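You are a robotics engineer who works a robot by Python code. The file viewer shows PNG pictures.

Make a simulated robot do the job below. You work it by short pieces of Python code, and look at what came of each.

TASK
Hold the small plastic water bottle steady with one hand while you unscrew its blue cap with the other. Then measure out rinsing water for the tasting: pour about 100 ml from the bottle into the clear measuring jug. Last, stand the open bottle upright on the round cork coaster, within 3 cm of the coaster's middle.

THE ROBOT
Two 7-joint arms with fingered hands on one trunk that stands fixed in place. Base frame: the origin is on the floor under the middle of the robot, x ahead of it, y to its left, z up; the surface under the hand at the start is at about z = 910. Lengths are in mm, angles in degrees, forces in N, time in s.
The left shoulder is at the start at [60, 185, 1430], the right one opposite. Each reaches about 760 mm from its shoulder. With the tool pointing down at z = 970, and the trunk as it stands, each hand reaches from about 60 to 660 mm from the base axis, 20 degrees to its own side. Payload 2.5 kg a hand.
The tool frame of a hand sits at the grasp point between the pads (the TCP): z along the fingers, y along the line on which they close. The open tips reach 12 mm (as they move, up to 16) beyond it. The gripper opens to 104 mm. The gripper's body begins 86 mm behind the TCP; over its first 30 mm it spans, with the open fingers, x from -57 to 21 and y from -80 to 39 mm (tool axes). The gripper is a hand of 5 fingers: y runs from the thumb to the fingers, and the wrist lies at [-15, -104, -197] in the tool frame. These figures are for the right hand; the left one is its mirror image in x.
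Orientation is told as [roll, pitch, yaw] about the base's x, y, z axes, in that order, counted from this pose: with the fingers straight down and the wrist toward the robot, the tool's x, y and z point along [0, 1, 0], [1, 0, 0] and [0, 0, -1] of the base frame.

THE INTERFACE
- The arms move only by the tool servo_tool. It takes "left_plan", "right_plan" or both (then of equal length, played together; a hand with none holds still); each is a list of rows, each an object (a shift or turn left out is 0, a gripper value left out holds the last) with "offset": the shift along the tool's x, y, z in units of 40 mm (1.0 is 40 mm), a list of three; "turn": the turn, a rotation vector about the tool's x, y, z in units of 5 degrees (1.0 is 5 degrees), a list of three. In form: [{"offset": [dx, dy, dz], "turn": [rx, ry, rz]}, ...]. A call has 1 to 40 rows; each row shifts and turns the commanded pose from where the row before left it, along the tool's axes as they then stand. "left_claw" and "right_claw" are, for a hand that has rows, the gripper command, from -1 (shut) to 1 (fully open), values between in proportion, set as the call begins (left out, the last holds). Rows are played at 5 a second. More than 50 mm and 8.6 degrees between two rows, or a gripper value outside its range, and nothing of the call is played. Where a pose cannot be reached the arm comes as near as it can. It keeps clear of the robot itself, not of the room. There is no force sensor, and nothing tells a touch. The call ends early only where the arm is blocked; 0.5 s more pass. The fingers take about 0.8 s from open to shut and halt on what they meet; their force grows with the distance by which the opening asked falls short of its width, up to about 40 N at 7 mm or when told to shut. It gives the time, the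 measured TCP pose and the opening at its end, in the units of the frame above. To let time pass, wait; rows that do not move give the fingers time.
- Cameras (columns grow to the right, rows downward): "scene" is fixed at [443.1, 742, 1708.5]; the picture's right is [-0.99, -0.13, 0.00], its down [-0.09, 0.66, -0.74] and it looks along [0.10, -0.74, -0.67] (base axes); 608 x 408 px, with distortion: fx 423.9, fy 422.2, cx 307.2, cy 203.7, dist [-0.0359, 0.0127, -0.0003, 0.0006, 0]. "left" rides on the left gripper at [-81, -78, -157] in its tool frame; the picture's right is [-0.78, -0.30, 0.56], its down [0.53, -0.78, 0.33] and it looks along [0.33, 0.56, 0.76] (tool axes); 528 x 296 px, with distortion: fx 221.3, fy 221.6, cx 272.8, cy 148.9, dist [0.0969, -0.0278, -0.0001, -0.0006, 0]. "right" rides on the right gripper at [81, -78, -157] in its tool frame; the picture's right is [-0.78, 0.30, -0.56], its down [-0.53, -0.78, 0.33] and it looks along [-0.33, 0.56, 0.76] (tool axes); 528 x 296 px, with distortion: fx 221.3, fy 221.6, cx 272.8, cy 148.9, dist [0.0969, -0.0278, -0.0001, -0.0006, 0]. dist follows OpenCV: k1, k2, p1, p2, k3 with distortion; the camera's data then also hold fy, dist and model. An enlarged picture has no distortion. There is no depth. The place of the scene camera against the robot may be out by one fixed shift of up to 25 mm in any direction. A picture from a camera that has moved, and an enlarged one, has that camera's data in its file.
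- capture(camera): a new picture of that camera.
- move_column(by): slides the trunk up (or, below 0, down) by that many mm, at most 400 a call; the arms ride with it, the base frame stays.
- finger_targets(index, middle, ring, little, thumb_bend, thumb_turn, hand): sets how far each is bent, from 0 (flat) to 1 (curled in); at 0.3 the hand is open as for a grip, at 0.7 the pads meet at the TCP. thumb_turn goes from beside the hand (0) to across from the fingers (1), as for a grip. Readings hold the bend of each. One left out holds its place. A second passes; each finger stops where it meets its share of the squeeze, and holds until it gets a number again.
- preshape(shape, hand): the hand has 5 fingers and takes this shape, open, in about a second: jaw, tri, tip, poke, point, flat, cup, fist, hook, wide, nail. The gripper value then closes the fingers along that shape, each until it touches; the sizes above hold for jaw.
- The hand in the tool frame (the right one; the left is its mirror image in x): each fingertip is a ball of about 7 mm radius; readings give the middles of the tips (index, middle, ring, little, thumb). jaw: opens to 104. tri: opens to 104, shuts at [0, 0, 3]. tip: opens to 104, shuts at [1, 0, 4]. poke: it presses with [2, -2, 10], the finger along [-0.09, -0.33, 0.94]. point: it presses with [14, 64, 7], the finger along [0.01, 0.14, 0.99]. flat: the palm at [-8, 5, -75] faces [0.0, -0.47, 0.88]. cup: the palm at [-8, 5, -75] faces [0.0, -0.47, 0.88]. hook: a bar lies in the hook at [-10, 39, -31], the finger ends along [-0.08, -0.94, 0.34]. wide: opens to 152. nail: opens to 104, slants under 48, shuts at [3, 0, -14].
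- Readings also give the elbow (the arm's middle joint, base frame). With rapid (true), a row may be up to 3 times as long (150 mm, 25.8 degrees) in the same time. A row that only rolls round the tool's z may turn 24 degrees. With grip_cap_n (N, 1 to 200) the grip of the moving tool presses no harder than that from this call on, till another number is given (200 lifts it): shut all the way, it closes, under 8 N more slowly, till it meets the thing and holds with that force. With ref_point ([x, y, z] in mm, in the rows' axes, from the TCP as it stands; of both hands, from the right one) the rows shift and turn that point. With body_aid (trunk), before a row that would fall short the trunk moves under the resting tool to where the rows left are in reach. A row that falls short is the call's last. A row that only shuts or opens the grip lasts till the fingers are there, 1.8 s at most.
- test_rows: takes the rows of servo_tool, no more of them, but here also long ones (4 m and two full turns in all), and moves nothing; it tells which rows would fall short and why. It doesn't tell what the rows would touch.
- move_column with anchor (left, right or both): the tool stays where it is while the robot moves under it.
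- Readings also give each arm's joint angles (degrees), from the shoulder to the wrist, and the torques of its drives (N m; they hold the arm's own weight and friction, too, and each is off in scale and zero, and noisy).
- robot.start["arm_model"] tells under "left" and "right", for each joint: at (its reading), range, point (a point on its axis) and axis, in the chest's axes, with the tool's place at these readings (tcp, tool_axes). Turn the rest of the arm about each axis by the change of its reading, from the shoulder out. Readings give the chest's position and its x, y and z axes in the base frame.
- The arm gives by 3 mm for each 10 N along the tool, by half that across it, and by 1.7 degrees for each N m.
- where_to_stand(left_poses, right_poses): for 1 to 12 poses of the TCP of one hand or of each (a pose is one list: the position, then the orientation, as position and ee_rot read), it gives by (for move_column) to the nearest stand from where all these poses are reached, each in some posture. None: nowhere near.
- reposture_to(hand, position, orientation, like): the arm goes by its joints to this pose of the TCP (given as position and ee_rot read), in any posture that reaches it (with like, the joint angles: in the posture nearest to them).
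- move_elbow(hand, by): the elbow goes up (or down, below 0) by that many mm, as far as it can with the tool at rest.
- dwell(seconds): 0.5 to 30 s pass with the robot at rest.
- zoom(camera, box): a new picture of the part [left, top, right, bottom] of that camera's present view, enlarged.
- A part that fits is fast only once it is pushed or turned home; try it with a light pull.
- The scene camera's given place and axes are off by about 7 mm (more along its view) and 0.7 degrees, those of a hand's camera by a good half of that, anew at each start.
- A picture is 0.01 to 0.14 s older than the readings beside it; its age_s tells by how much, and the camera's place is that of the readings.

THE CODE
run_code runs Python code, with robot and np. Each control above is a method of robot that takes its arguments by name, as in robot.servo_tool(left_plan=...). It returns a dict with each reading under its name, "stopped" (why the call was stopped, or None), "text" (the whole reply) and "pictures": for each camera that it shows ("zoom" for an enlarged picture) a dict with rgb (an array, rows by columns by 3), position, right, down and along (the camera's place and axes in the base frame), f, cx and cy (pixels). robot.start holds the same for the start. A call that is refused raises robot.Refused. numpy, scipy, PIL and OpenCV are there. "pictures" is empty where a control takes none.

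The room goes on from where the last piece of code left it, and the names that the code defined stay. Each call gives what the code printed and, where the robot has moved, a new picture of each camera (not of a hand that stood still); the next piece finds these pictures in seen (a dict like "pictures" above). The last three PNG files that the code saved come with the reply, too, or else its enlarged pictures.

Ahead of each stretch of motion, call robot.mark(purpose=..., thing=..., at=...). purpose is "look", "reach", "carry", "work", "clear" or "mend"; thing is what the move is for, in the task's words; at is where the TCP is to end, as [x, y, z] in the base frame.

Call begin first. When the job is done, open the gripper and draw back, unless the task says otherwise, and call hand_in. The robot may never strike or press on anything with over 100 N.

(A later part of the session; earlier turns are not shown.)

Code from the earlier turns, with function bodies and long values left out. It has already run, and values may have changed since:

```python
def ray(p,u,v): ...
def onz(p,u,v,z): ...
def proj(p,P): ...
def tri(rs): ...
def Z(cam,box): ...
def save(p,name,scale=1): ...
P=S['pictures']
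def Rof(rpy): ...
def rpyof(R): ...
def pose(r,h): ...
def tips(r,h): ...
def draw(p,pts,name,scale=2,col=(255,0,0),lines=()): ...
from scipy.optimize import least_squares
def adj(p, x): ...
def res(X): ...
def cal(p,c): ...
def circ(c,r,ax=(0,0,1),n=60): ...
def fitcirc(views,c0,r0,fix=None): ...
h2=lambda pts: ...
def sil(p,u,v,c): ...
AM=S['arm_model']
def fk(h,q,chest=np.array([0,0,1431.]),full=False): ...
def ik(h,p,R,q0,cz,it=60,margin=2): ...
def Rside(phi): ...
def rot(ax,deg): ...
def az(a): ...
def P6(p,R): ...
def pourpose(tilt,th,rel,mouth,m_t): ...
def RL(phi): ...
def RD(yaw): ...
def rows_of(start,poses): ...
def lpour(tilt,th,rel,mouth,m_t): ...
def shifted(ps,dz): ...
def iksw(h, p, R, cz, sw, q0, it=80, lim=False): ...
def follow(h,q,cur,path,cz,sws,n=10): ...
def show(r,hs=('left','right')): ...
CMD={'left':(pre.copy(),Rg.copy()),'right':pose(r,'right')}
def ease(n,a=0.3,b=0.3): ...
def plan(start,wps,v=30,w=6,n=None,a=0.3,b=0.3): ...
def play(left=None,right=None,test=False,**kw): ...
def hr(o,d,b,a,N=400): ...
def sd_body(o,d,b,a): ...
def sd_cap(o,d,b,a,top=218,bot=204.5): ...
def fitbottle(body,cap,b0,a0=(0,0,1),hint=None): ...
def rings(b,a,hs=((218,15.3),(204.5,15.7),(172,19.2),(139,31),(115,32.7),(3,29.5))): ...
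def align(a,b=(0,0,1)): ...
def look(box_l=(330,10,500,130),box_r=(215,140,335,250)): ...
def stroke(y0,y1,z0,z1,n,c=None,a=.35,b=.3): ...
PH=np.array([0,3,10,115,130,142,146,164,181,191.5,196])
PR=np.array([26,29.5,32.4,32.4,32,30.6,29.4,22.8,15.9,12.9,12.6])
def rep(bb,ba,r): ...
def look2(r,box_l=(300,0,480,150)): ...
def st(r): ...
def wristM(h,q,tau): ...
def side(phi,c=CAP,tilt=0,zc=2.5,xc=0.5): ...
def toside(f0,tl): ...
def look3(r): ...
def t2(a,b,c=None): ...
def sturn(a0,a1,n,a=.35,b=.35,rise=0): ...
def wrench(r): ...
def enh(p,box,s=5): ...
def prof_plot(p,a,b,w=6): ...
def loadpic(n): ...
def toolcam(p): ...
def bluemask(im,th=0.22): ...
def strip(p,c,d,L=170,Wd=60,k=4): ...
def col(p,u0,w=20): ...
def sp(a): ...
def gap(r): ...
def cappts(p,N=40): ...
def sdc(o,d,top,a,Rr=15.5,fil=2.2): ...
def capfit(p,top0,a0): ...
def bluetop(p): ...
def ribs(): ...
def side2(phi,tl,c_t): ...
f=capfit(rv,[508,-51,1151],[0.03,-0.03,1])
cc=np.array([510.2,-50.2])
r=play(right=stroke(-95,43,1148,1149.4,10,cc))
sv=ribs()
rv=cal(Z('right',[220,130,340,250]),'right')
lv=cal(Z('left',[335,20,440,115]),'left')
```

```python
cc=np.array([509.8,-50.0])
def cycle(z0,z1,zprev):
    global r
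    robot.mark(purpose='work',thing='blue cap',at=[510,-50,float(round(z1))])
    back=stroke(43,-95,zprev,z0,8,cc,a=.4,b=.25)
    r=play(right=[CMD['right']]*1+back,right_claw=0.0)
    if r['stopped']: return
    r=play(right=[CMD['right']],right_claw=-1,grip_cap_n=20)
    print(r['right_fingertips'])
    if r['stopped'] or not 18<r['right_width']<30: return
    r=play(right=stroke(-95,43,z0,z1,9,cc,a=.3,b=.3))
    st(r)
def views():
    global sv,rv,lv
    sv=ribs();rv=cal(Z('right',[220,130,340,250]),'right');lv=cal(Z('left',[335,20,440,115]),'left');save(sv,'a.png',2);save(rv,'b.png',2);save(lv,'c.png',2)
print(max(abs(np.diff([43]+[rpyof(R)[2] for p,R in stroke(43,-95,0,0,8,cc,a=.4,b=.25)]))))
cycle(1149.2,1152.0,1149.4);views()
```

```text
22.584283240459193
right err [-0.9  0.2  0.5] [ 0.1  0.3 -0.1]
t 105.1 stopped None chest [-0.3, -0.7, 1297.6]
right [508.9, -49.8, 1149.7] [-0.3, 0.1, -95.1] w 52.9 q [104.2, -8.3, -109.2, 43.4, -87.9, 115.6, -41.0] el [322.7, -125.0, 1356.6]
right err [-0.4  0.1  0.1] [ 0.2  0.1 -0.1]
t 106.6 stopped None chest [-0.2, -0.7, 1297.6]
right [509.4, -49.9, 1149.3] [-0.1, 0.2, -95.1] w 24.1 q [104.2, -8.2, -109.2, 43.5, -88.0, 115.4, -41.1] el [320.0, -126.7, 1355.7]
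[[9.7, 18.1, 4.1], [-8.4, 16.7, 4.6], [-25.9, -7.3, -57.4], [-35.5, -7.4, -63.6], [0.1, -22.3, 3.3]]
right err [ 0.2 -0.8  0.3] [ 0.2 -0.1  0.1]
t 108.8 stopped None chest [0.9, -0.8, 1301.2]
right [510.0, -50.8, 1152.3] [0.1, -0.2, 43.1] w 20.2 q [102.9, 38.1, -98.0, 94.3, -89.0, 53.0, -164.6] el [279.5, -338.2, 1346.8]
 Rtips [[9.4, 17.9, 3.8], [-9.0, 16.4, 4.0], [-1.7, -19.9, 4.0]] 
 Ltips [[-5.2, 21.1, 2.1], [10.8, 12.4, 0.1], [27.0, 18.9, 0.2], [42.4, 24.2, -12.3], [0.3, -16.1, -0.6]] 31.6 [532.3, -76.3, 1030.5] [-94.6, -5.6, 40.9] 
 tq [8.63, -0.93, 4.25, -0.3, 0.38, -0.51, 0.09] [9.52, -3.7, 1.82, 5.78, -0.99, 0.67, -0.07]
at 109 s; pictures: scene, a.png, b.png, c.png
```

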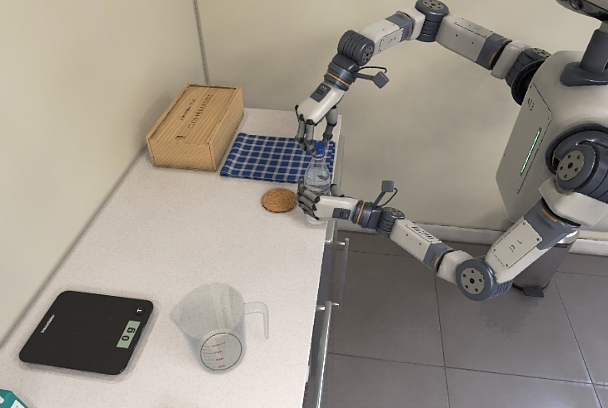

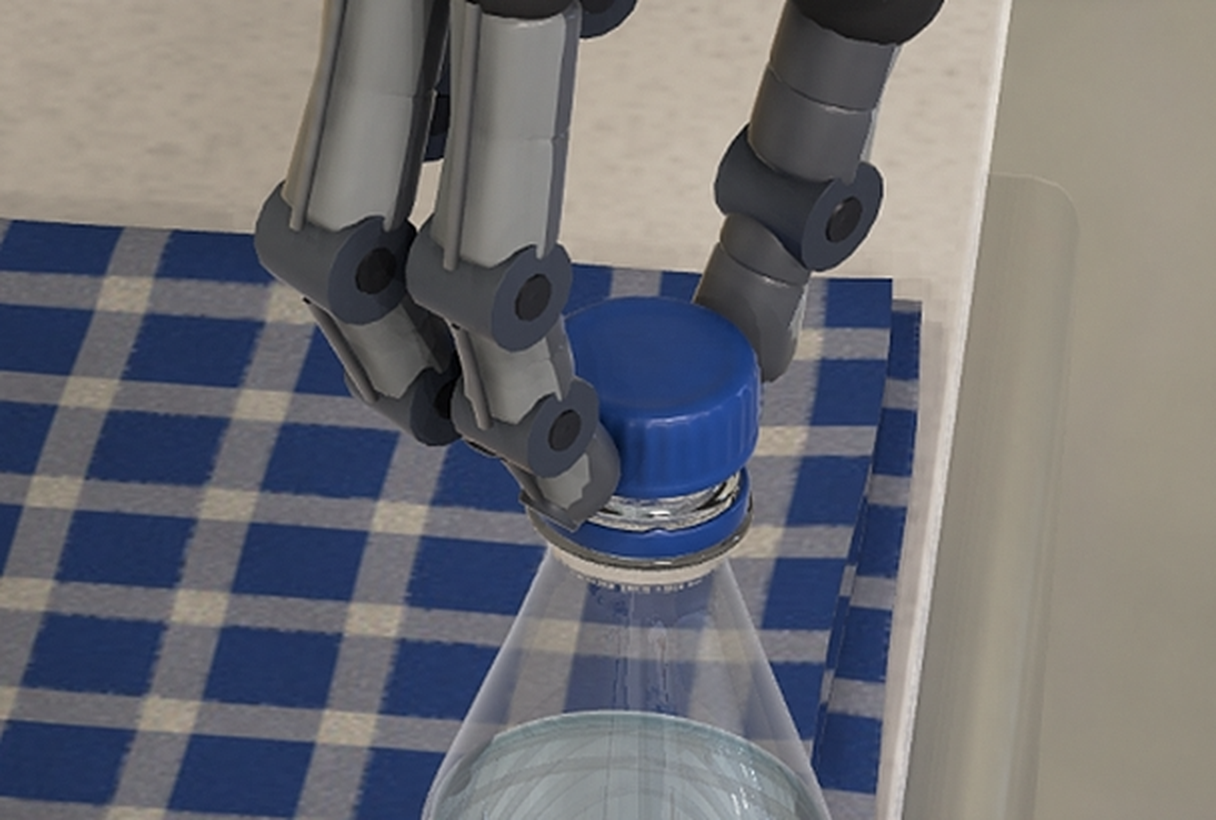

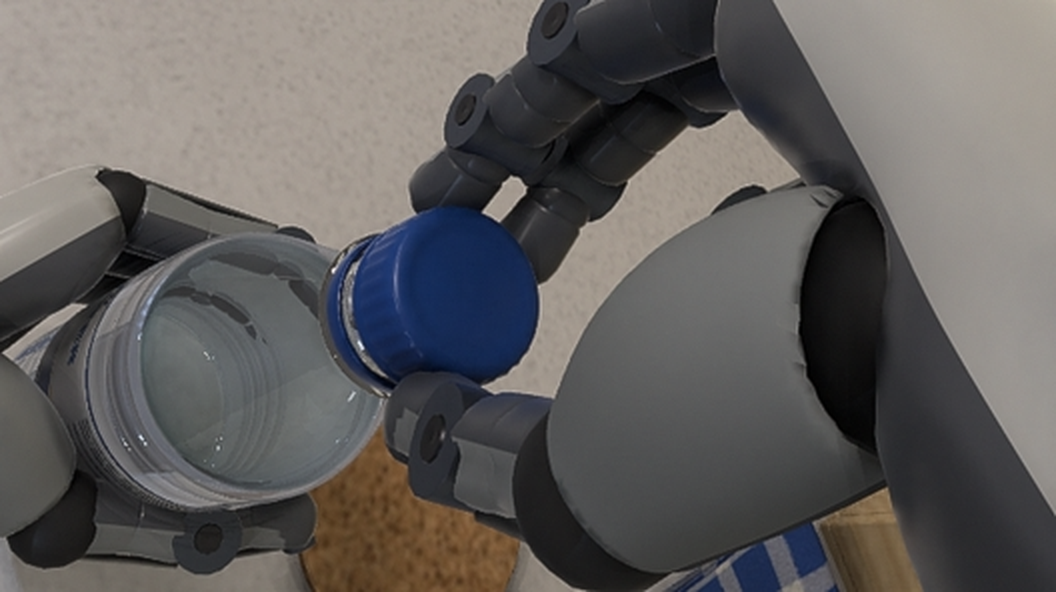

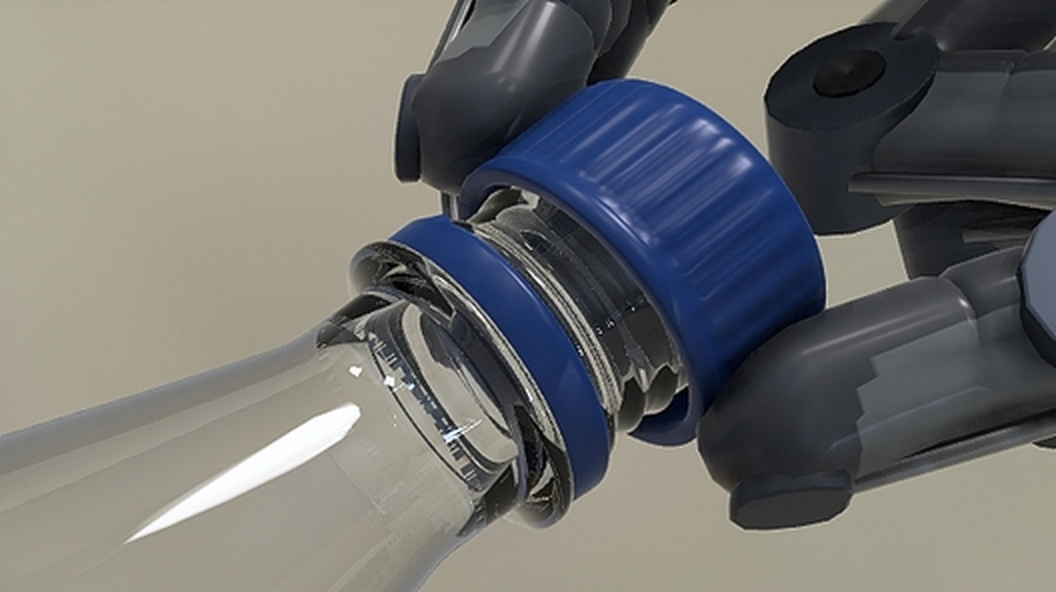

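```python
robot.mark(purpose='work',thing='blue cap',at=[510,-50,1158])
r=play(right=plan(CMD['right'],[(np.r_[cc,1158.0],RD(43))],n=3))
st(r);views()
```

```text
right err [ 0.5  1.8 -0.2] [ 0.3 -0.   0. ]
t 109.6 stopped None chest [0.8, -0.7, 1301.2]
right [510.3, -48.2, 1157.8] [0.2, -0.2, 43.0] w 20.7 q [103.5, 37.8, -97.6, 94.1, -88.6, 53.8, -164.4] el [282.6, -338.8, 1351.6]
 Rtips [[9.4, 17.9, 3.8], [-9.4, 15.3, 3.9], [1.6, -20.6, 2.6]] 
 Ltips [[-5.2, 21.1, 2.1], [10.8, 12.4, 0.1], [27.0, 18.9, 0.2], [42.4, 24.2, -12.3], [0.3, -16.1, -0.6]] 31.7 [531.9, -77.2, 1030.3] [-94.2, -5.5, 41.0] 
 tq [9.51, -1.27, 4.31, -1.41, -0.08, -0.41, 0.08] [8.49, -3.8, 1.89, 6.66, -1.11, 0.66, -0.09]
at 110 s; pictures: scene, right, a.png, b.png, c.png
```

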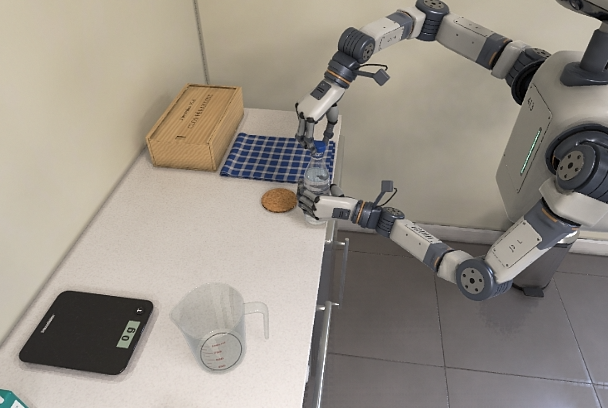

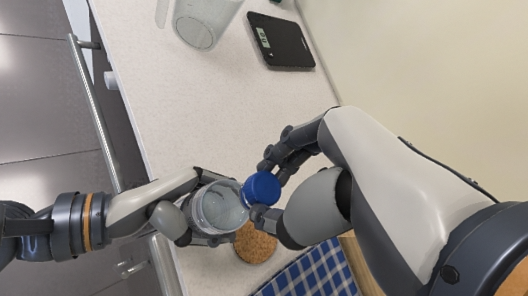

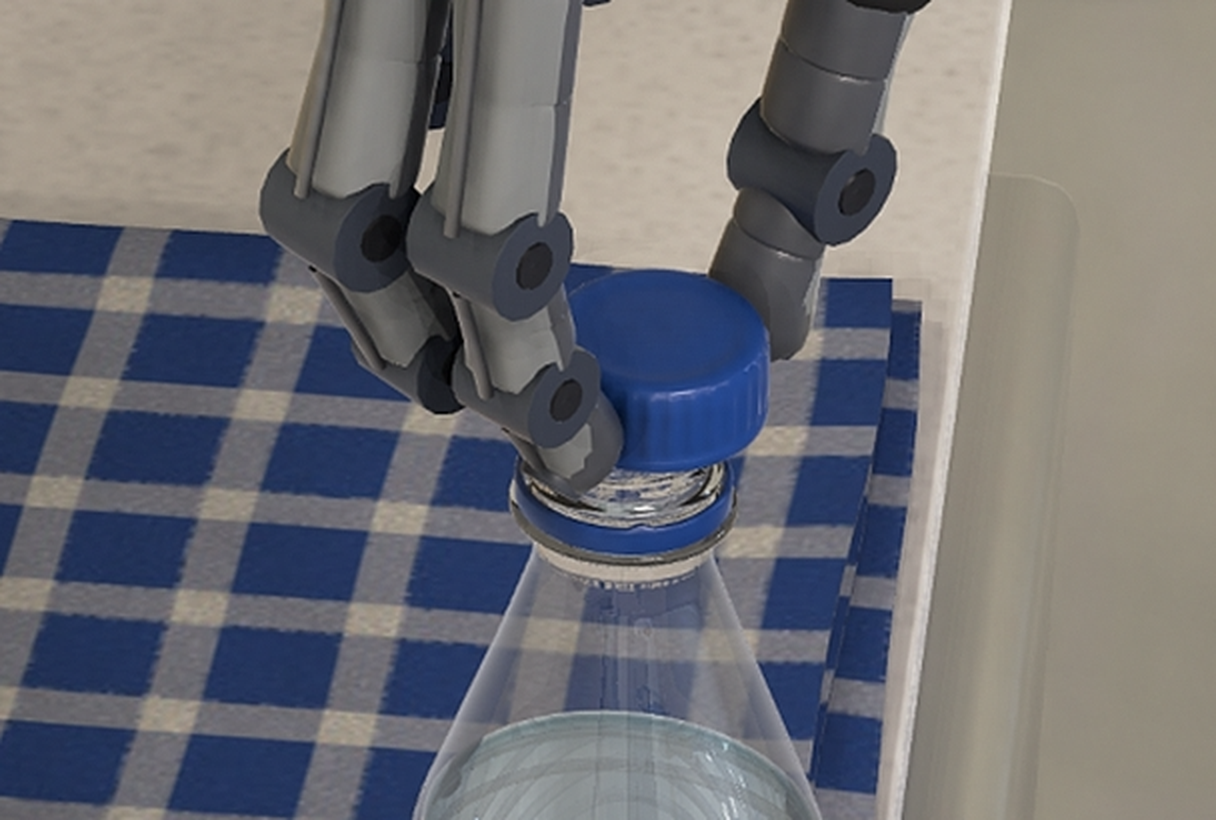

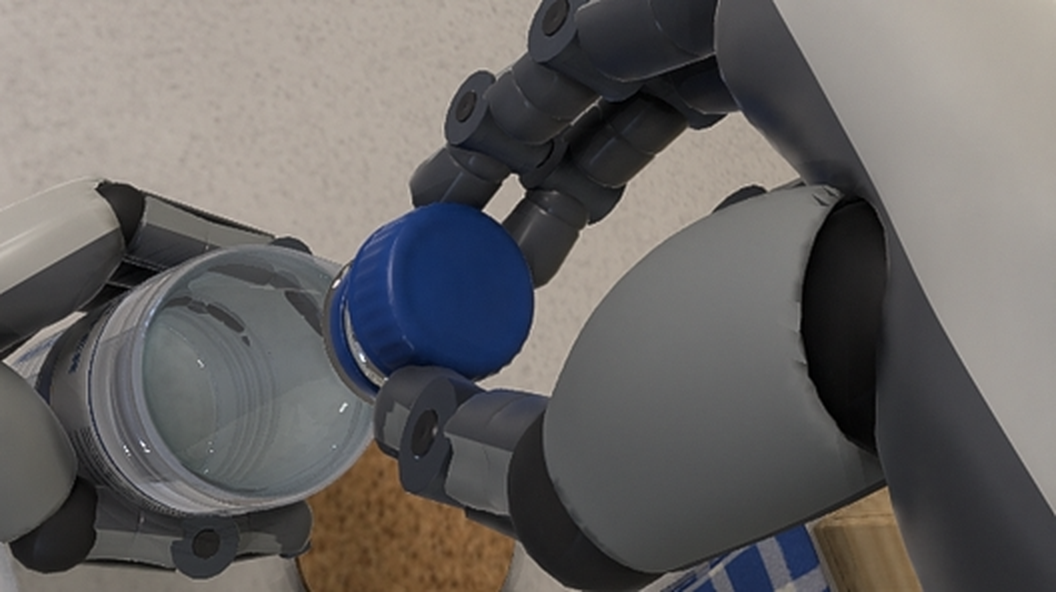

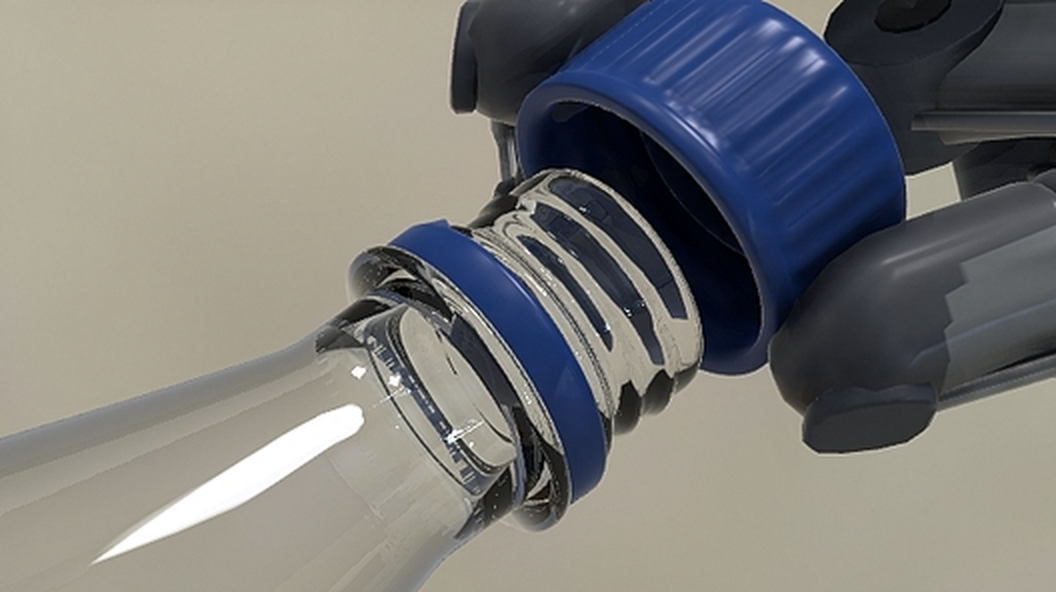

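```python
print(PH,PR)
sB=cal(Z('scene',[280,135,360,235]),'scene');lB=cal(robot.capture(camera='left')['pictures']['left'],'left');rB=cal(Z('right',[170,150,300,260]),'right')
pL,RLm=pose(r,'left')
b0=pL+RLm@np.array([93,-6,-50.]);a0=RLm@np.array([-0.992,0.088,0.096]);a0/=np.linalg.norm(a0);print(b0,a0)
draw(sB,np.array([b0,b0+216*a0]),'a.png',2,lines=rings(b0,a0));draw(lB,np.array([b0,b0+216*a0]),'b.png',2,lines=rings(b0,a0));draw(rB,np.array([b0,b0+216*a0]),'c.png',2,lines=rings(b0,a0))
```

```text
[  0.    3.   10.  115.  130.  142.  146.  164.  181.  191.5 196. ] [26.  29.5 32.4 32.4 32.  30.6 29.4 22.8 15.9 12.9 12.6]
[506.12029087 -42.56209255 933.75663169] [ 0.00917942 -0.02259921  0.99970246]
at 110 s; pictures: a.png, b.png, c.png
```

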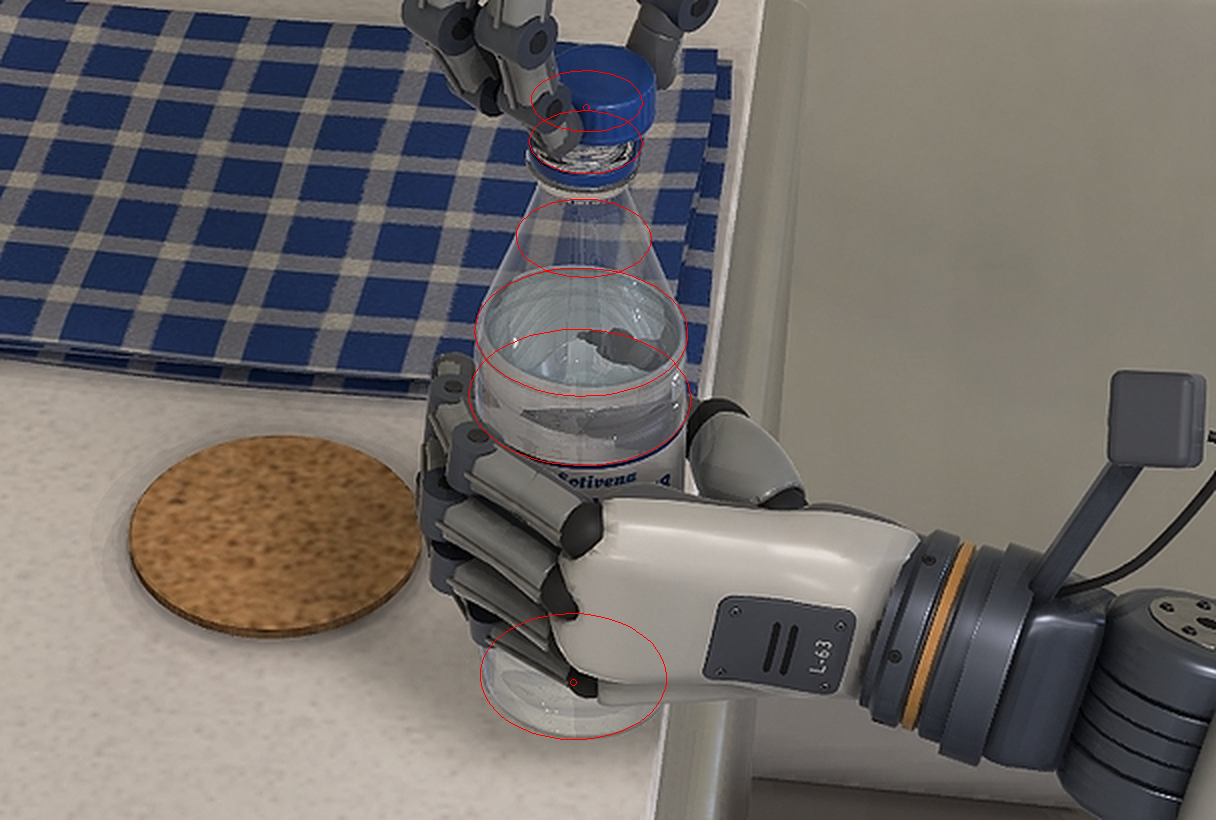

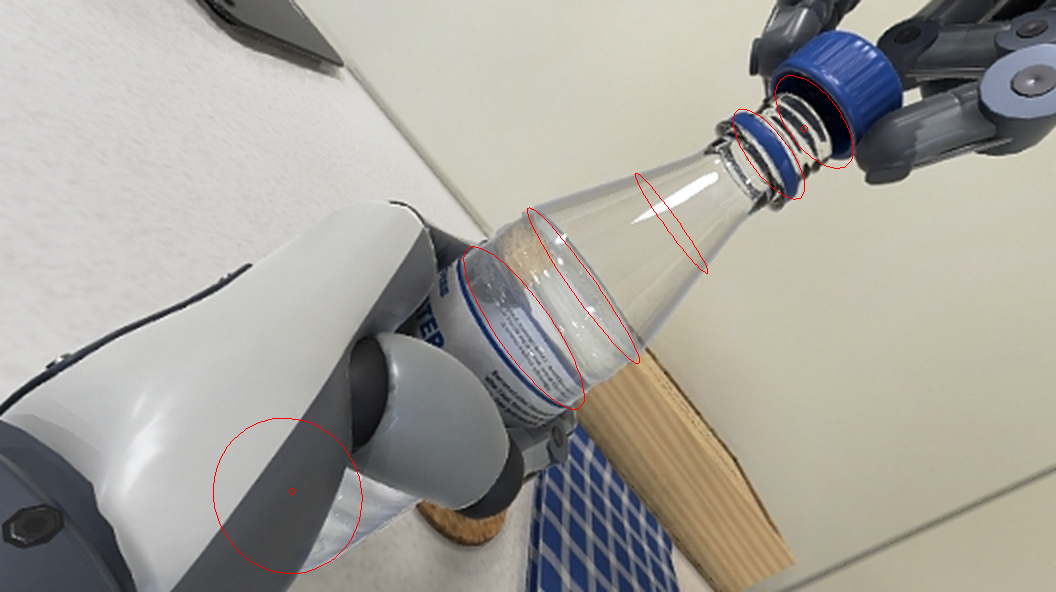

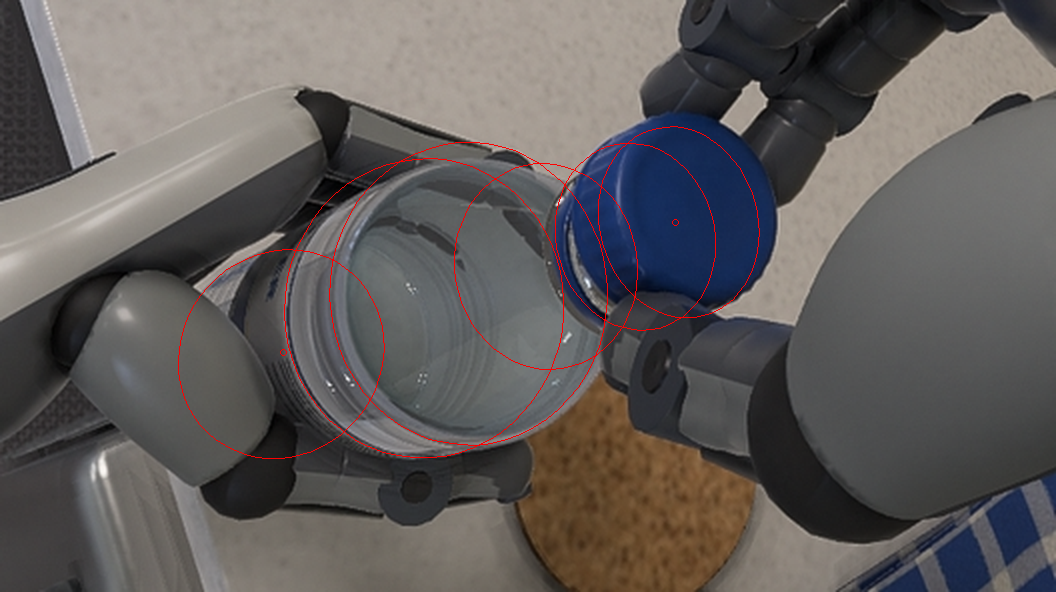

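```python
body=[(sB,h2([(476,335),(687,335),(473,400),(688,400),(483,690),(575,738),(663,705),(520,728),(630,728),(510,240),(655,238),(494,280),(671,278)])),
      (lB,h2([(620,179),(560,200),(700,153),(640,350),(700,273),(745,222),(400,512),(360,545),(320,567)])),
      (rB,h2([(430,160),(420,458),(490,440),(350,437),(370,175)]))]
rb=[ray(p,u,v) for p,pts in body for u,v in pts]
lz=lv  # left zoom
fl=[ray(sv,*q) for q in h2([(510,500),(738,505),(625,565),(560,553),(690,552)])]+[ray(lz,*q) for q in h2([(349,280),(372,247),(545,531),(570,505)])]
def dcirc(o,d,c,a,rad):
    C=circ(c,rad,a,720);return np.linalg.norm(np.cross(C-o,d),axis=1).min()
def un(x):
    a=a0+np.array([x[3],x[4],0])/100;return x[:3],a/np.linalg.norm(a)
def f(x):
    b,a=un(x);return [sd_body(o,d,b,a) for o,d in rb]+[dcirc(o,d,b+198*a,a,16.6) for o,d in fl]
s=least_squares(f,[*b0,0,0],loss='soft_l1',diff_step=1e-4);bb,ba=un(s.x);print(np.round(s.fun,1));rep(bb,ba,r)
mo=[ray(lz,*q) for q in h2([(545,171),(580,171),(630,198),(672,250),(697,305),(701,350)])]
s2=least_squares(lambda x:[dcirc(o,d,bb+x[0]*ba,ba,x[1]) for o,d in mo],[214,12.3],diff_step=1e-3);print(s2.x,s2.fun.round(1))
draw(lz,np.array([bb+s2.x[0]*ba]),'a.png',2,lines=rings(bb,ba,((s2.x[0],s2.x[1]),(198,16.6))))
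draw(sB,np.array([bb]),'b.png',2,lines=rings(bb,ba,((198,16.6),(139,31),(115,32.7),(3,29.5))))
```

```text
[-0.7 -0.3 -0.9 -0.5 -0.6 -1.6  0.8 -0.4 -0.7 -0.3  0.2 -1.1 -0.2 -1.1
 -2.1 -0.9 -2.7 -2.5 -1.2 -2.6 -0.7 -0.4 -2.9  0.7 -0.8 -5.2 -1.   0.5
  0.7  0.1  0.1  0.2  0.1  0.   0.8  0. ]
base [505.5 -40.8 934.4] axis [ 0.014 -0.033  0.999] tilt 2.1 top [ 508.6  -48.1 1152.3]
in tool: base [ 92.3  -5.2 -51.7] axis [-0.991  0.085  0.107] h88 [  5.1   2.2 -42.2]
[214.69325673  12.35047116] [0.1 0.1 0.4 0.2 0.1 0.6]
at 110 s; pictures: a.png, b.png
```

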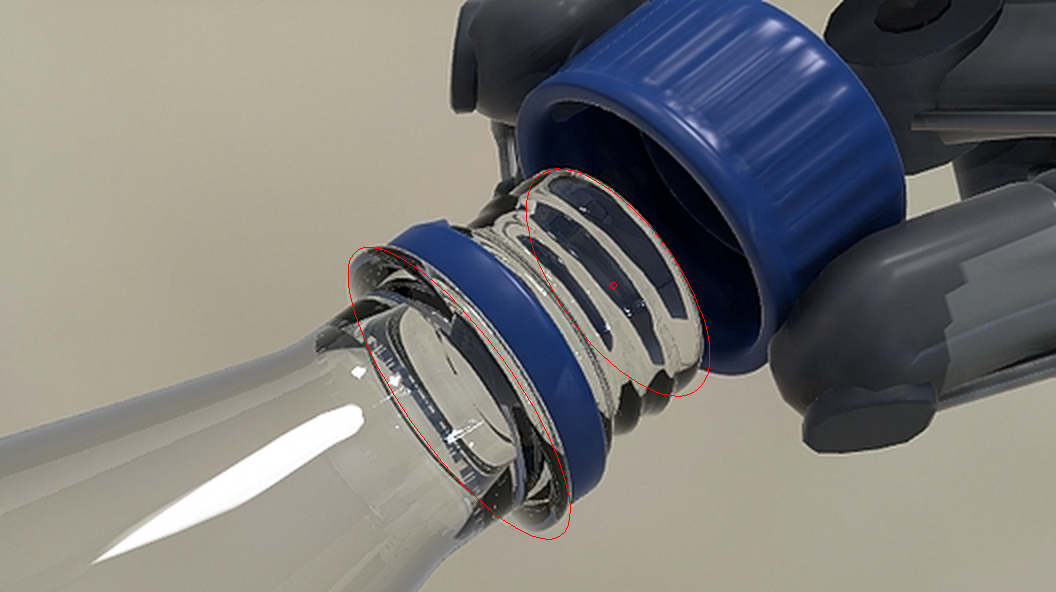

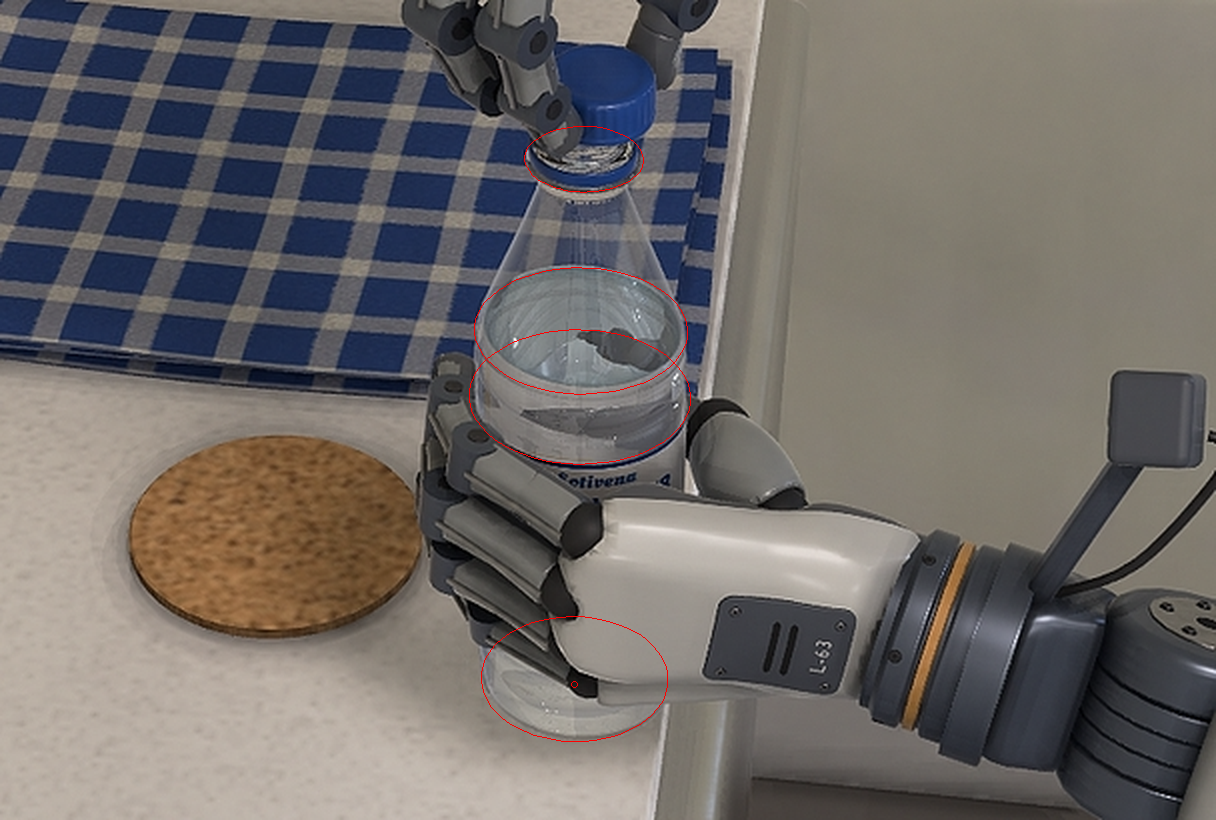

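```python
b_t=RLm.T@(bb-pL);ax_t=RLm.T@ba;m_t=b_t+215*ax_t;print(b_t,ax_t,m_t)
def AU(phi): return align(RL(phi)@ax_t)@RL(phi)
def lp(tilt,th,rel,mouth):
    R=rot(np.cross([0,0,1],az(th)),tilt)@AU(th+rel);return np.array(mouth,float)-R@m_t,R
def lup(phi,base): R=AU(phi);return np.array(base,float)-R@b_t,R
hh=np.arange(1.25,215,0.5)
def rin(dw=0.5): return np.where(hh<196,np.interp(hh,PH,PR)-dw,10.8)
def volup(h,dw=0.5): return (np.pi*rin(dw)**2*(hh<h)).sum()*0.5/1000
def volt(t,head=0,dw=0.5):
    t=np.radians(t);R_=rin(dw);zl=215*np.cos(t)-10.8*np.sin(t)+head
    u=np.clip((zl-hh*np.cos(t))/np.sin(t)/R_,-1,1)
    return (R_**2*(np.pi/2+np.arcsin(u)+u*np.sqrt(1-u*u))).sum()*0.5/1000
V0=volup(139.5);print('V0',V0,'full',volup(215))
for t in range(66,90,1): print(t,round(V0-volt(t)),round(V0-volt(t,2)),round(V0-volt(t,4)))
rg=np.array(AM['left']['range']);qL=np.array(r['left_joint angles']);print(rg.tolist())
def marg(q): return np.minimum(q-rg[:,0],rg[:,1]-q).min()
Jc=np.array([650.5,341.5])
for th in (70,85,100,115):
  for rel in (-105,-120,-135):
    q=qL.copy();out=[];cur=CMD['left']
    pth=plan(cur,[lp(25,th,rel,np.r_[Jc-150*az(th)[:2],1150]),lp(60,th,rel,np.r_[Jc-35*az(th)[:2],1110]),lp(85,th,rel,np.r_[Jc-27*az(th)[:2],1095])],n=30,a=.01,b=.01)
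    em=0;mm=99
    for p,R in pth:
        q,e,el=ik('left',p,R,q,1300);em=max(em,e);mm=min(mm,marg(q))
    print(th,rel,round(em,1),round(mm),q.round(),el.round(),(p+R@[15,-104,-197]).round())
```

```text
[ 92.29866204  -5.21274291 -51.68480899] [-0.99061243  0.08456818  0.10740218] [-120.6830112    12.96941577  -28.59333933]
V0 436.89102098025927 full 526.9485240838299
66 -68 -74 -79
67 -64 -71 -76
68 -61 -68 -74
69 -56 -64 -71
70 -51 -60 -67
71 -46 -55 -63
72 -40 -49 -58
73 -33 -43 -53
74 -24 -36 -47
75 -15 -28 -39
76 -4 -18 -31
77 8 -7 -21
78 23 6 -10
79 40 22 4
80 60 40 21
81 81 61 40
82 104 82 61
83 127 105 83
84 151 129 106
85 175 153 130
86 199 177 154
87 223 201 178
88 247 225 203
89 271 249 227
[[-66.0, 170.0], [-23.0, 147.0], [-147.0, 147.0], [2.0, 144.0], [-164.0, 164.0], [-115.0, 115.0], [-172.0, 172.0]]
70 -105 1.0 2 [ 102.   36. -145.   93.  162.   40.  132.] [ 283.  336. 1331.] [ 420.  219. 1142.]
70 -120 0.3 19 [ 34.  42. -50.  88. 145.  21.  82.] [ 188.  354. 1131.] [ 413.  226. 1095.]
70 -135 0.3 30 [ 37.  40. -61.  77.  93.  32. 139.] [ 199.  346. 1133.] [ 416.  229. 1047.]
85 -105 8.1 2 [ 30. -10.   5.  79. 162.  39.  -3.] [ 209.  141. 1078.] [ 460.  163. 1142.]
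85 -120 0.3 20 [ 31.  19. -31.  77. 144.  29.  60.] [ 207.  262. 1086.] [ 451.  168. 1095.]
85 -135 0.3 30 [ 36.  23. -47.  65. 100.  34. 116.] [ 220.  276. 1102.] [ 454.  172. 1047.]
100 -105 32.9 7 [ 43. -14.  10.  58. 130.  36.  26.] [ 253.  123. 1120.] [ 513.  120. 1142.]
100 -120 16.8 7 [ 40.  -0. -17.  54. 115.  33.  70.] [ 248.  179. 1105.] [ 502.  122. 1095.]
100 -135 16.5 2 [ 47.   7. -45.  38.  97.  44. 117.] [ 267.  203. 1127.] [ 504.  127. 1047.]
115 -105 96.7 2 [71. -9. 21.  4. 81. 42. 81.] [ 307.  134. 1200.] [ 575.   92. 1142.]
115 -120 80.9 2 [ 66.  -8.  -7.   4.  81.  43. 106.] [ 299.  147. 1178.] [ 564.   92. 1095.]
115 -135 73.3 2 [ 63.  -6. -30.   4.  82.  50. 125.] [ 293.  162. 1165.] [ 565.   96. 1047.]
at 110 s; pictures: none, as the robot has not moved
```

```python
TH,REL=80,-130
def mouth(d,z): return np.r_[Jc-d*az(TH)[:2],z]
rimC=circ([*Jc,1057],60,(0,0,1),120)
def clear_jug(p,R):
    b=p+R@b_t;a=R@ax_t;h=(rimC-b)@a;rad=np.linalg.norm(rimC-b-np.outer(h,a),axis=1)
    rr=np.where(h<196,np.interp(h,PH,PR),16.6);d=np.where(h>215,np.hypot(h-215,np.maximum(rad-13,0)),rad-rr)
    return d.min().round(1),round(b[2]-32*np.sqrt(1-a[2]**2))
capxy=np.array([523,-150.])
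wr=[(np.r_[cc,1174],RD(43)),(np.r_[cc+[2,-45],1178],RD(38)),(np.r_[capxy+[0,3],1090],RD(30)),(np.r_[capxy,960],RD(25)),(np.r_[capxy,922.0],RD(25))]
pr=plan(CMD['right'],wr,n=19,a=.25,b=.45)
wl=[lp(3,TH,REL,[535,25,1165]),lp(28,TH,REL,mouth(95,1150))]
pl=[CMD['left']]*3+plan(CMD['left'],wl,n=16,a=.45,b=.45)
play(left=pl,right=pr,test=True)
for (p,R),(p2,R2) in zip(pl,pr): print(p.round(),(p+R@m_t).round(),clear_jug(p,R),'|',p2.round())
pl2=plan(pl[-1],[lp(52,TH,REL,mouth(45,1122)),lp(72,TH,REL,mouth(22,1102))],n=12,a=.3,b=.5)
for p,R in pl2+[lp(t,TH,REL,mouth(22,1100)) for t in (76,80,84)]: print(p.round(),(p+R@m_t).round(),clear_jug(p,R))
play(left=pl+pl2+[lp(t,TH,REL,mouth(22,1100)) for t in (76,80,84)],test=True)
```

```text
19 rows: every row is in reach
left fingertips at the last pose, as now bent (base frame): [[667.0, 177.0, 1059.0], [659.0, 165.0, 1046.0], [665.0, 162.0, 1030.0], [662.0, 165.0, 1010.0], [638.0, 154.0, 1064.0]]
right fingertips at the last pose, as now bent (base frame): [[534.0, -133.0, 919.0], [539.0, -152.0, 920.0], [528.0, -175.0, 988.0], [532.0, -186.0, 992.0], [504.0, -157.0, 920.0]]
[ 532.  -77. 1030.] [ 509.  -48. 1149.] (np.float64(319.1), 933) | [ 510.  -50. 1163.]
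[ 532.  -77. 1030.] [ 509.  -48. 1149.] (np.float64(319.1), 933) | [ 510.  -50. 1174.]
[ 532.  -77. 1030.] [ 509.  -48. 1149.] (np.float64(319.1), 933) | [ 510.  -60. 1176.]
[ 533.  -74. 1031.] [ 510.  -45. 1150.] (np.float64(316.4), 934) | [ 511.  -88. 1178.]
[ 536.  -67. 1034.] [ 513.  -36. 1153.] (np.float64(308.5), 937) | [ 513. -106. 1174.]
[ 541.  -56. 1038.] [ 517.  -23. 1156.] (np.float64(295.6), 941) | [ 516. -122. 1158.]
[ 547.  -40. 1043.] [ 524.   -5. 1161.] (np.float64(278.6), 945) | [ 520. -135. 1134.]
[ 555.  -22. 1048.] [ 532.   17. 1164.] (np.float64(258.0), 948) | [ 522. -144. 1107.]
[ 5.650e+02 -1.000e+00  1.051e+03] [ 542.   42. 1165.] (np.float64(234.5), 948) | [ 523. -147. 1084.]
[ 575.   21. 1053.] [ 553.   70. 1165.] (np.float64(209.9), 948) | [ 523. -148. 1062.]
[ 586.   43. 1055.] [ 565.   99. 1164.] (np.float64(185.4), 947) | [ 523. -149. 1038.]
[ 597.   65. 1056.] [ 577.  127. 1163.] (np.float64(160.9), 947) | [ 523. -149. 1015.]
[ 608.   87. 1058.] [ 589.  154. 1161.] (np.float64(135.9), 947) | [ 523. -150.  992.]
[ 619.  108. 1059.] [ 601.  180. 1159.] (np.float64(111.7), 946) | [ 523. -150.  972.]
[ 629.  127. 1059.] [ 612.  203. 1156.] (np.float64(89.8), 946) | [ 523. -150.  955.]
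[ 637.  142. 1060.] [ 621.  222. 1154.] (np.float64(71.5), 946) | [ 523. -150.  941.]
[ 644.  154. 1060.] [ 628.  236. 1152.] (np.float64(57.7), 945) | [ 523. -150.  931.]
[ 648.  161. 1060.] [ 633.  245. 1150.] (np.float64(49.2), 945) | [ 523. -150.  924.]
[ 649.  163. 1060.] [ 634.  248. 1150.] (np.float64(46.4), 945) | [ 523. -150.  922.]
[ 650.  164. 1060.] [ 634.  251. 1149.] (np.float64(45.0), 945)
[ 650.  167. 1061.] [ 636.  258. 1145.] (np.float64(41.2), 946)
[ 651.  171. 1063.] [ 638.  269. 1140.] (np.float64(35.6), 949)
[ 652.  176. 1066.] [ 640.  279. 1134.] (np.float64(29.5), 953)
[ 652.  180. 1069.] [ 641.  289. 1128.] (np.float64(23.8), 958)
[ 653.  183. 1073.] [ 643.  298. 1122.] (np.float64(18.6), 965)
[ 654.  187. 1077.] [ 644.  305. 1116.] (np.float64(14.4), 973)
[ 654.  190. 1081.] [ 645.  311. 1111.] (np.float64(11.5), 982)
[ 655.  193. 1086.] [ 646.  315. 1107.] (np.float64(9.8), 991)
[ 655.  194. 1090.] [ 646.  318. 1104.] (np.float64(9.0), 999)
[ 655.  195. 1092.] [ 647.  319. 1103.] (np.float64(8.7), 1003)
[ 655.  196. 1093.] [ 647.  320. 1102.] (np.float64(8.7), 1005)
[ 655.  195. 1100.] [ 647.  320. 1100.] (np.float64(11.2), 1017)
[ 655.  196. 1108.] [ 647.  320. 1100.] (np.float64(15.4), 1031)
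[ 655.  197. 1116.] [ 647.  320. 1100.] (np.float64(19.5), 1046)
34 rows: every row is in reach
left fingertips at the last pose, as now bent (base frame): [[671.0, 202.0, 1102.0], [663.0, 186.0, 1106.0], [667.0, 171.0, 1099.0], [660.0, 156.0, 1085.0], [645.0, 196.0, 1128.0]]
at 110 s; pictures: scene
```

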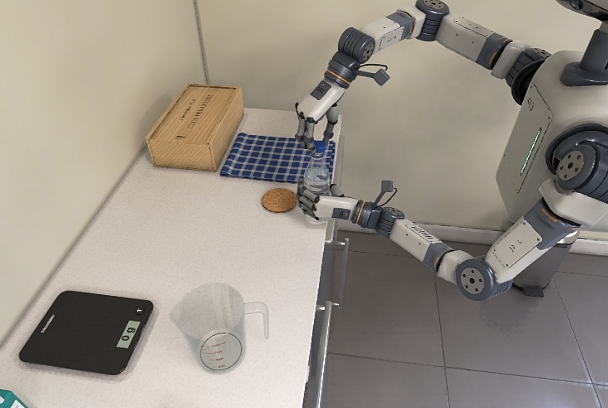

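```python
robot.mark(purpose='carry',thing='blue cap',at=[523,-150,922])
r=play(left=pl,right=pr)
st(r)
u,v=proj(cal(P['scene'],'scene'),[523,-150,920])[0];sv=cal(Z('scene',[int(u-45),int(v-35),int(u+45),int(v+25)]),'scene');save(sv,'a.png',2)
rv=cal(Z('right',[220,130,340,250]),'right');save(rv,'b.png',2)
```

```text
left err [ 0.5 -0.3 -0.8] [ 0.2 -0.   0.1]
right err [-1.6 -0.4  0. ] [0.2 0.1 0.2]
t 113.8 stopped None chest [0.2, 1.0, 1300.2]
left [650.0, 163.0, 1058.9] [-114.3, 16.4, 38.5] w 31.6 q [37.1, 27.4, -56.4, 55.4, 74.0, 33.2, 95.2] el [220.0, 293.3, 1110.2]
right [521.4, -150.4, 922.0] [0.2, 0.0, 25.2] w 20.2 q [76.2, 43.7, -108.2, 85.5, -124.2, 28.9, -140.8] el [262.3, -358.8, 1242.1]
 Rtips [[7.8, 18.9, 4.0], [-9.4, 15.3, 3.9], [-1.1, -20.2, 3.3]] 
 Ltips [[-5.2, 21.1, 2.1], [10.8, 12.4, 0.1], [27.0, 18.9, 0.2], [42.4, 24.2, -12.3], [0.3, -16.1, -0.6]] 31.6 [650.0, 163.0, 1058.9] [-114.3, 16.4, 38.5] 
 tq [8.27, 0.29, 3.57, -0.11, -0.07, -0.27, 0.02] [12.21, 2.66, 3.9, 4.18, -0.35, 1.78, -0.1]
at 114 s; pictures: scene, right, left, a.png, b.png
```

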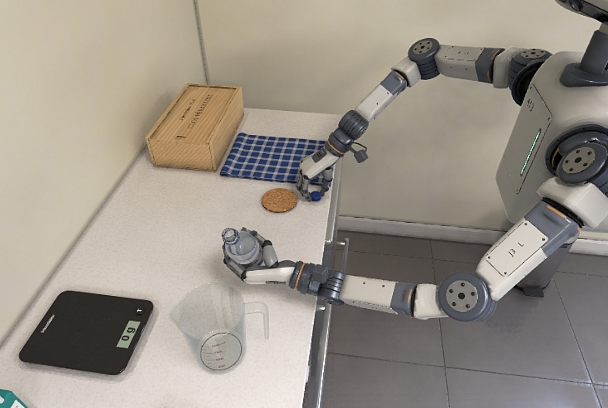

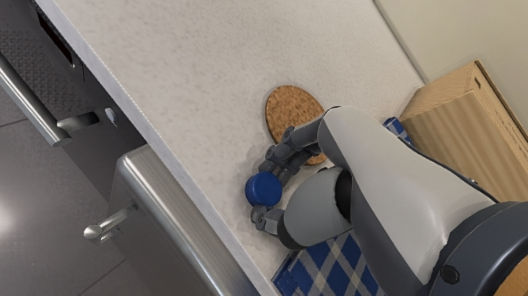

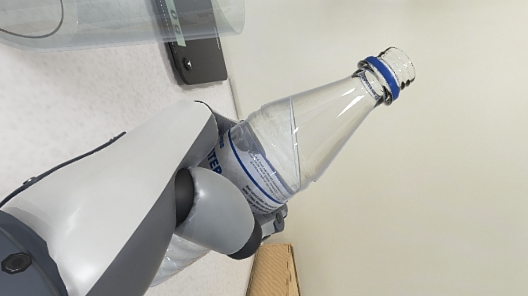

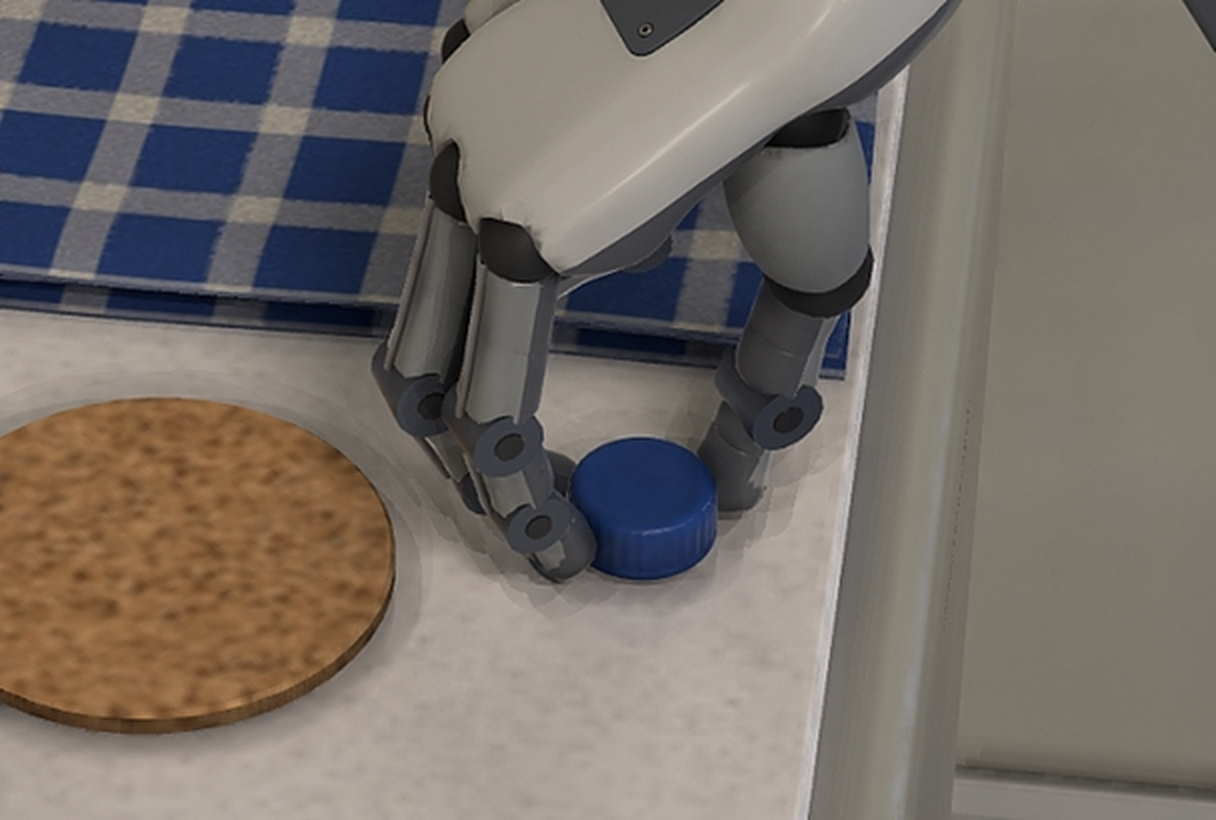

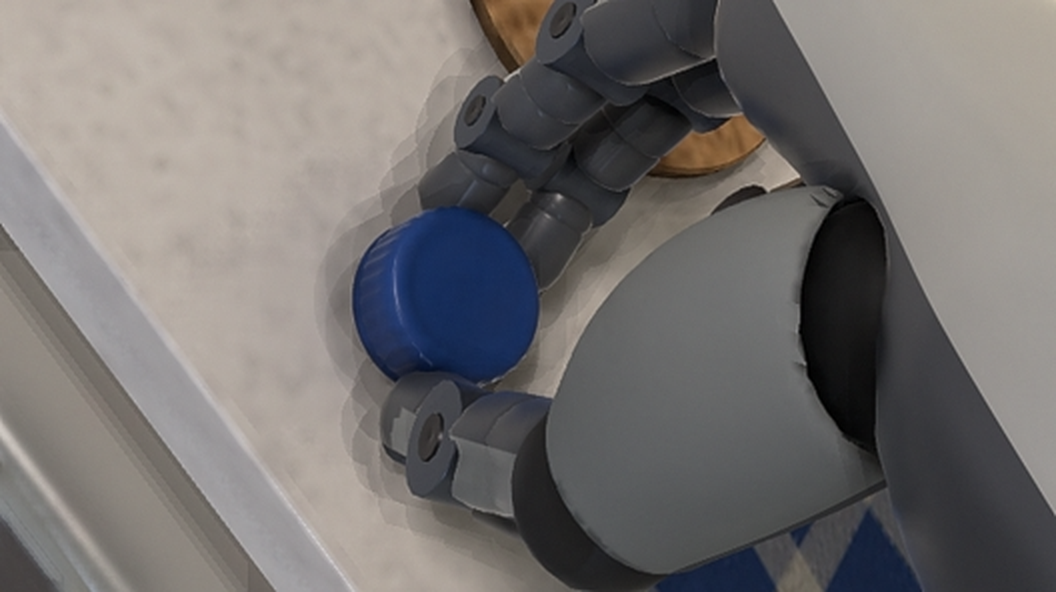

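```python
lB=cal(seen['left'],'left');pL,RLm=pose(r,'left');b=pL+RLm@b_t;a=RLm@ax_t
jl=[circ([*Jc,1057],59),circ([*Jc,912],49.5)]
draw(lB,np.array([b+215*a]),'a.png',2,lines=jl+rings(b,a,((215,12.3),(198,16.6),(115,32.7))))
sJ=cal(Z('scene',[150,215,310,380]),'scene');draw(sJ,np.array([b+215*a]),'b.png',2,lines=jl+rings(b,a,((215,12.3),(198,16.6),(115,32.7))))
for rp in ([0,0,25],[20,-15,30],[30,-20,25],[40,-20,20]):
    R=Rof(rp);p=np.array([470,-290,1110.]);o=p+R@[81,-78,-157];out=[]
    for X in ([650,341,930],[616,-121,915]):
        d=R.T@(X-o);z=d@[-0.33,0.56,0.76];out.append((round(272.8+221*(d@[-0.78,0.30,-0.56])/z),round(149+221*(d@[-0.53,-0.78,0.33])/z)))
    q,e,el=ik('right',p,R,r['right_joint angles'],1300);print(rp,out,q.round(),round(e,1),el.round())
```

```text
[0, 0, 25] [(76, -127), (210, 92)] [ 129.   73. -134.  107.  -90.   44. -170.] 12.9 [ 140. -440. 1346.]
[20, -15, 30] [(143, 40), (233, 152)] [  42.   83.  -43.  110.  -90.   40. -170.] 66.4 [ 103. -451. 1274.]
[30, -20, 25] [(144, 83), (238, 172)] [  -1.   82.   -2.  107.  -80.   37. -170.] 87.8 [  77. -436. 1200.]
[40, -20, 20] [(151, 111), (249, 181)] [   6.   49.   16.   97.  -92.   71. -170.] 96.3 [  83. -427. 1180.]
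at 114 s; pictures: a.png, b.png
```

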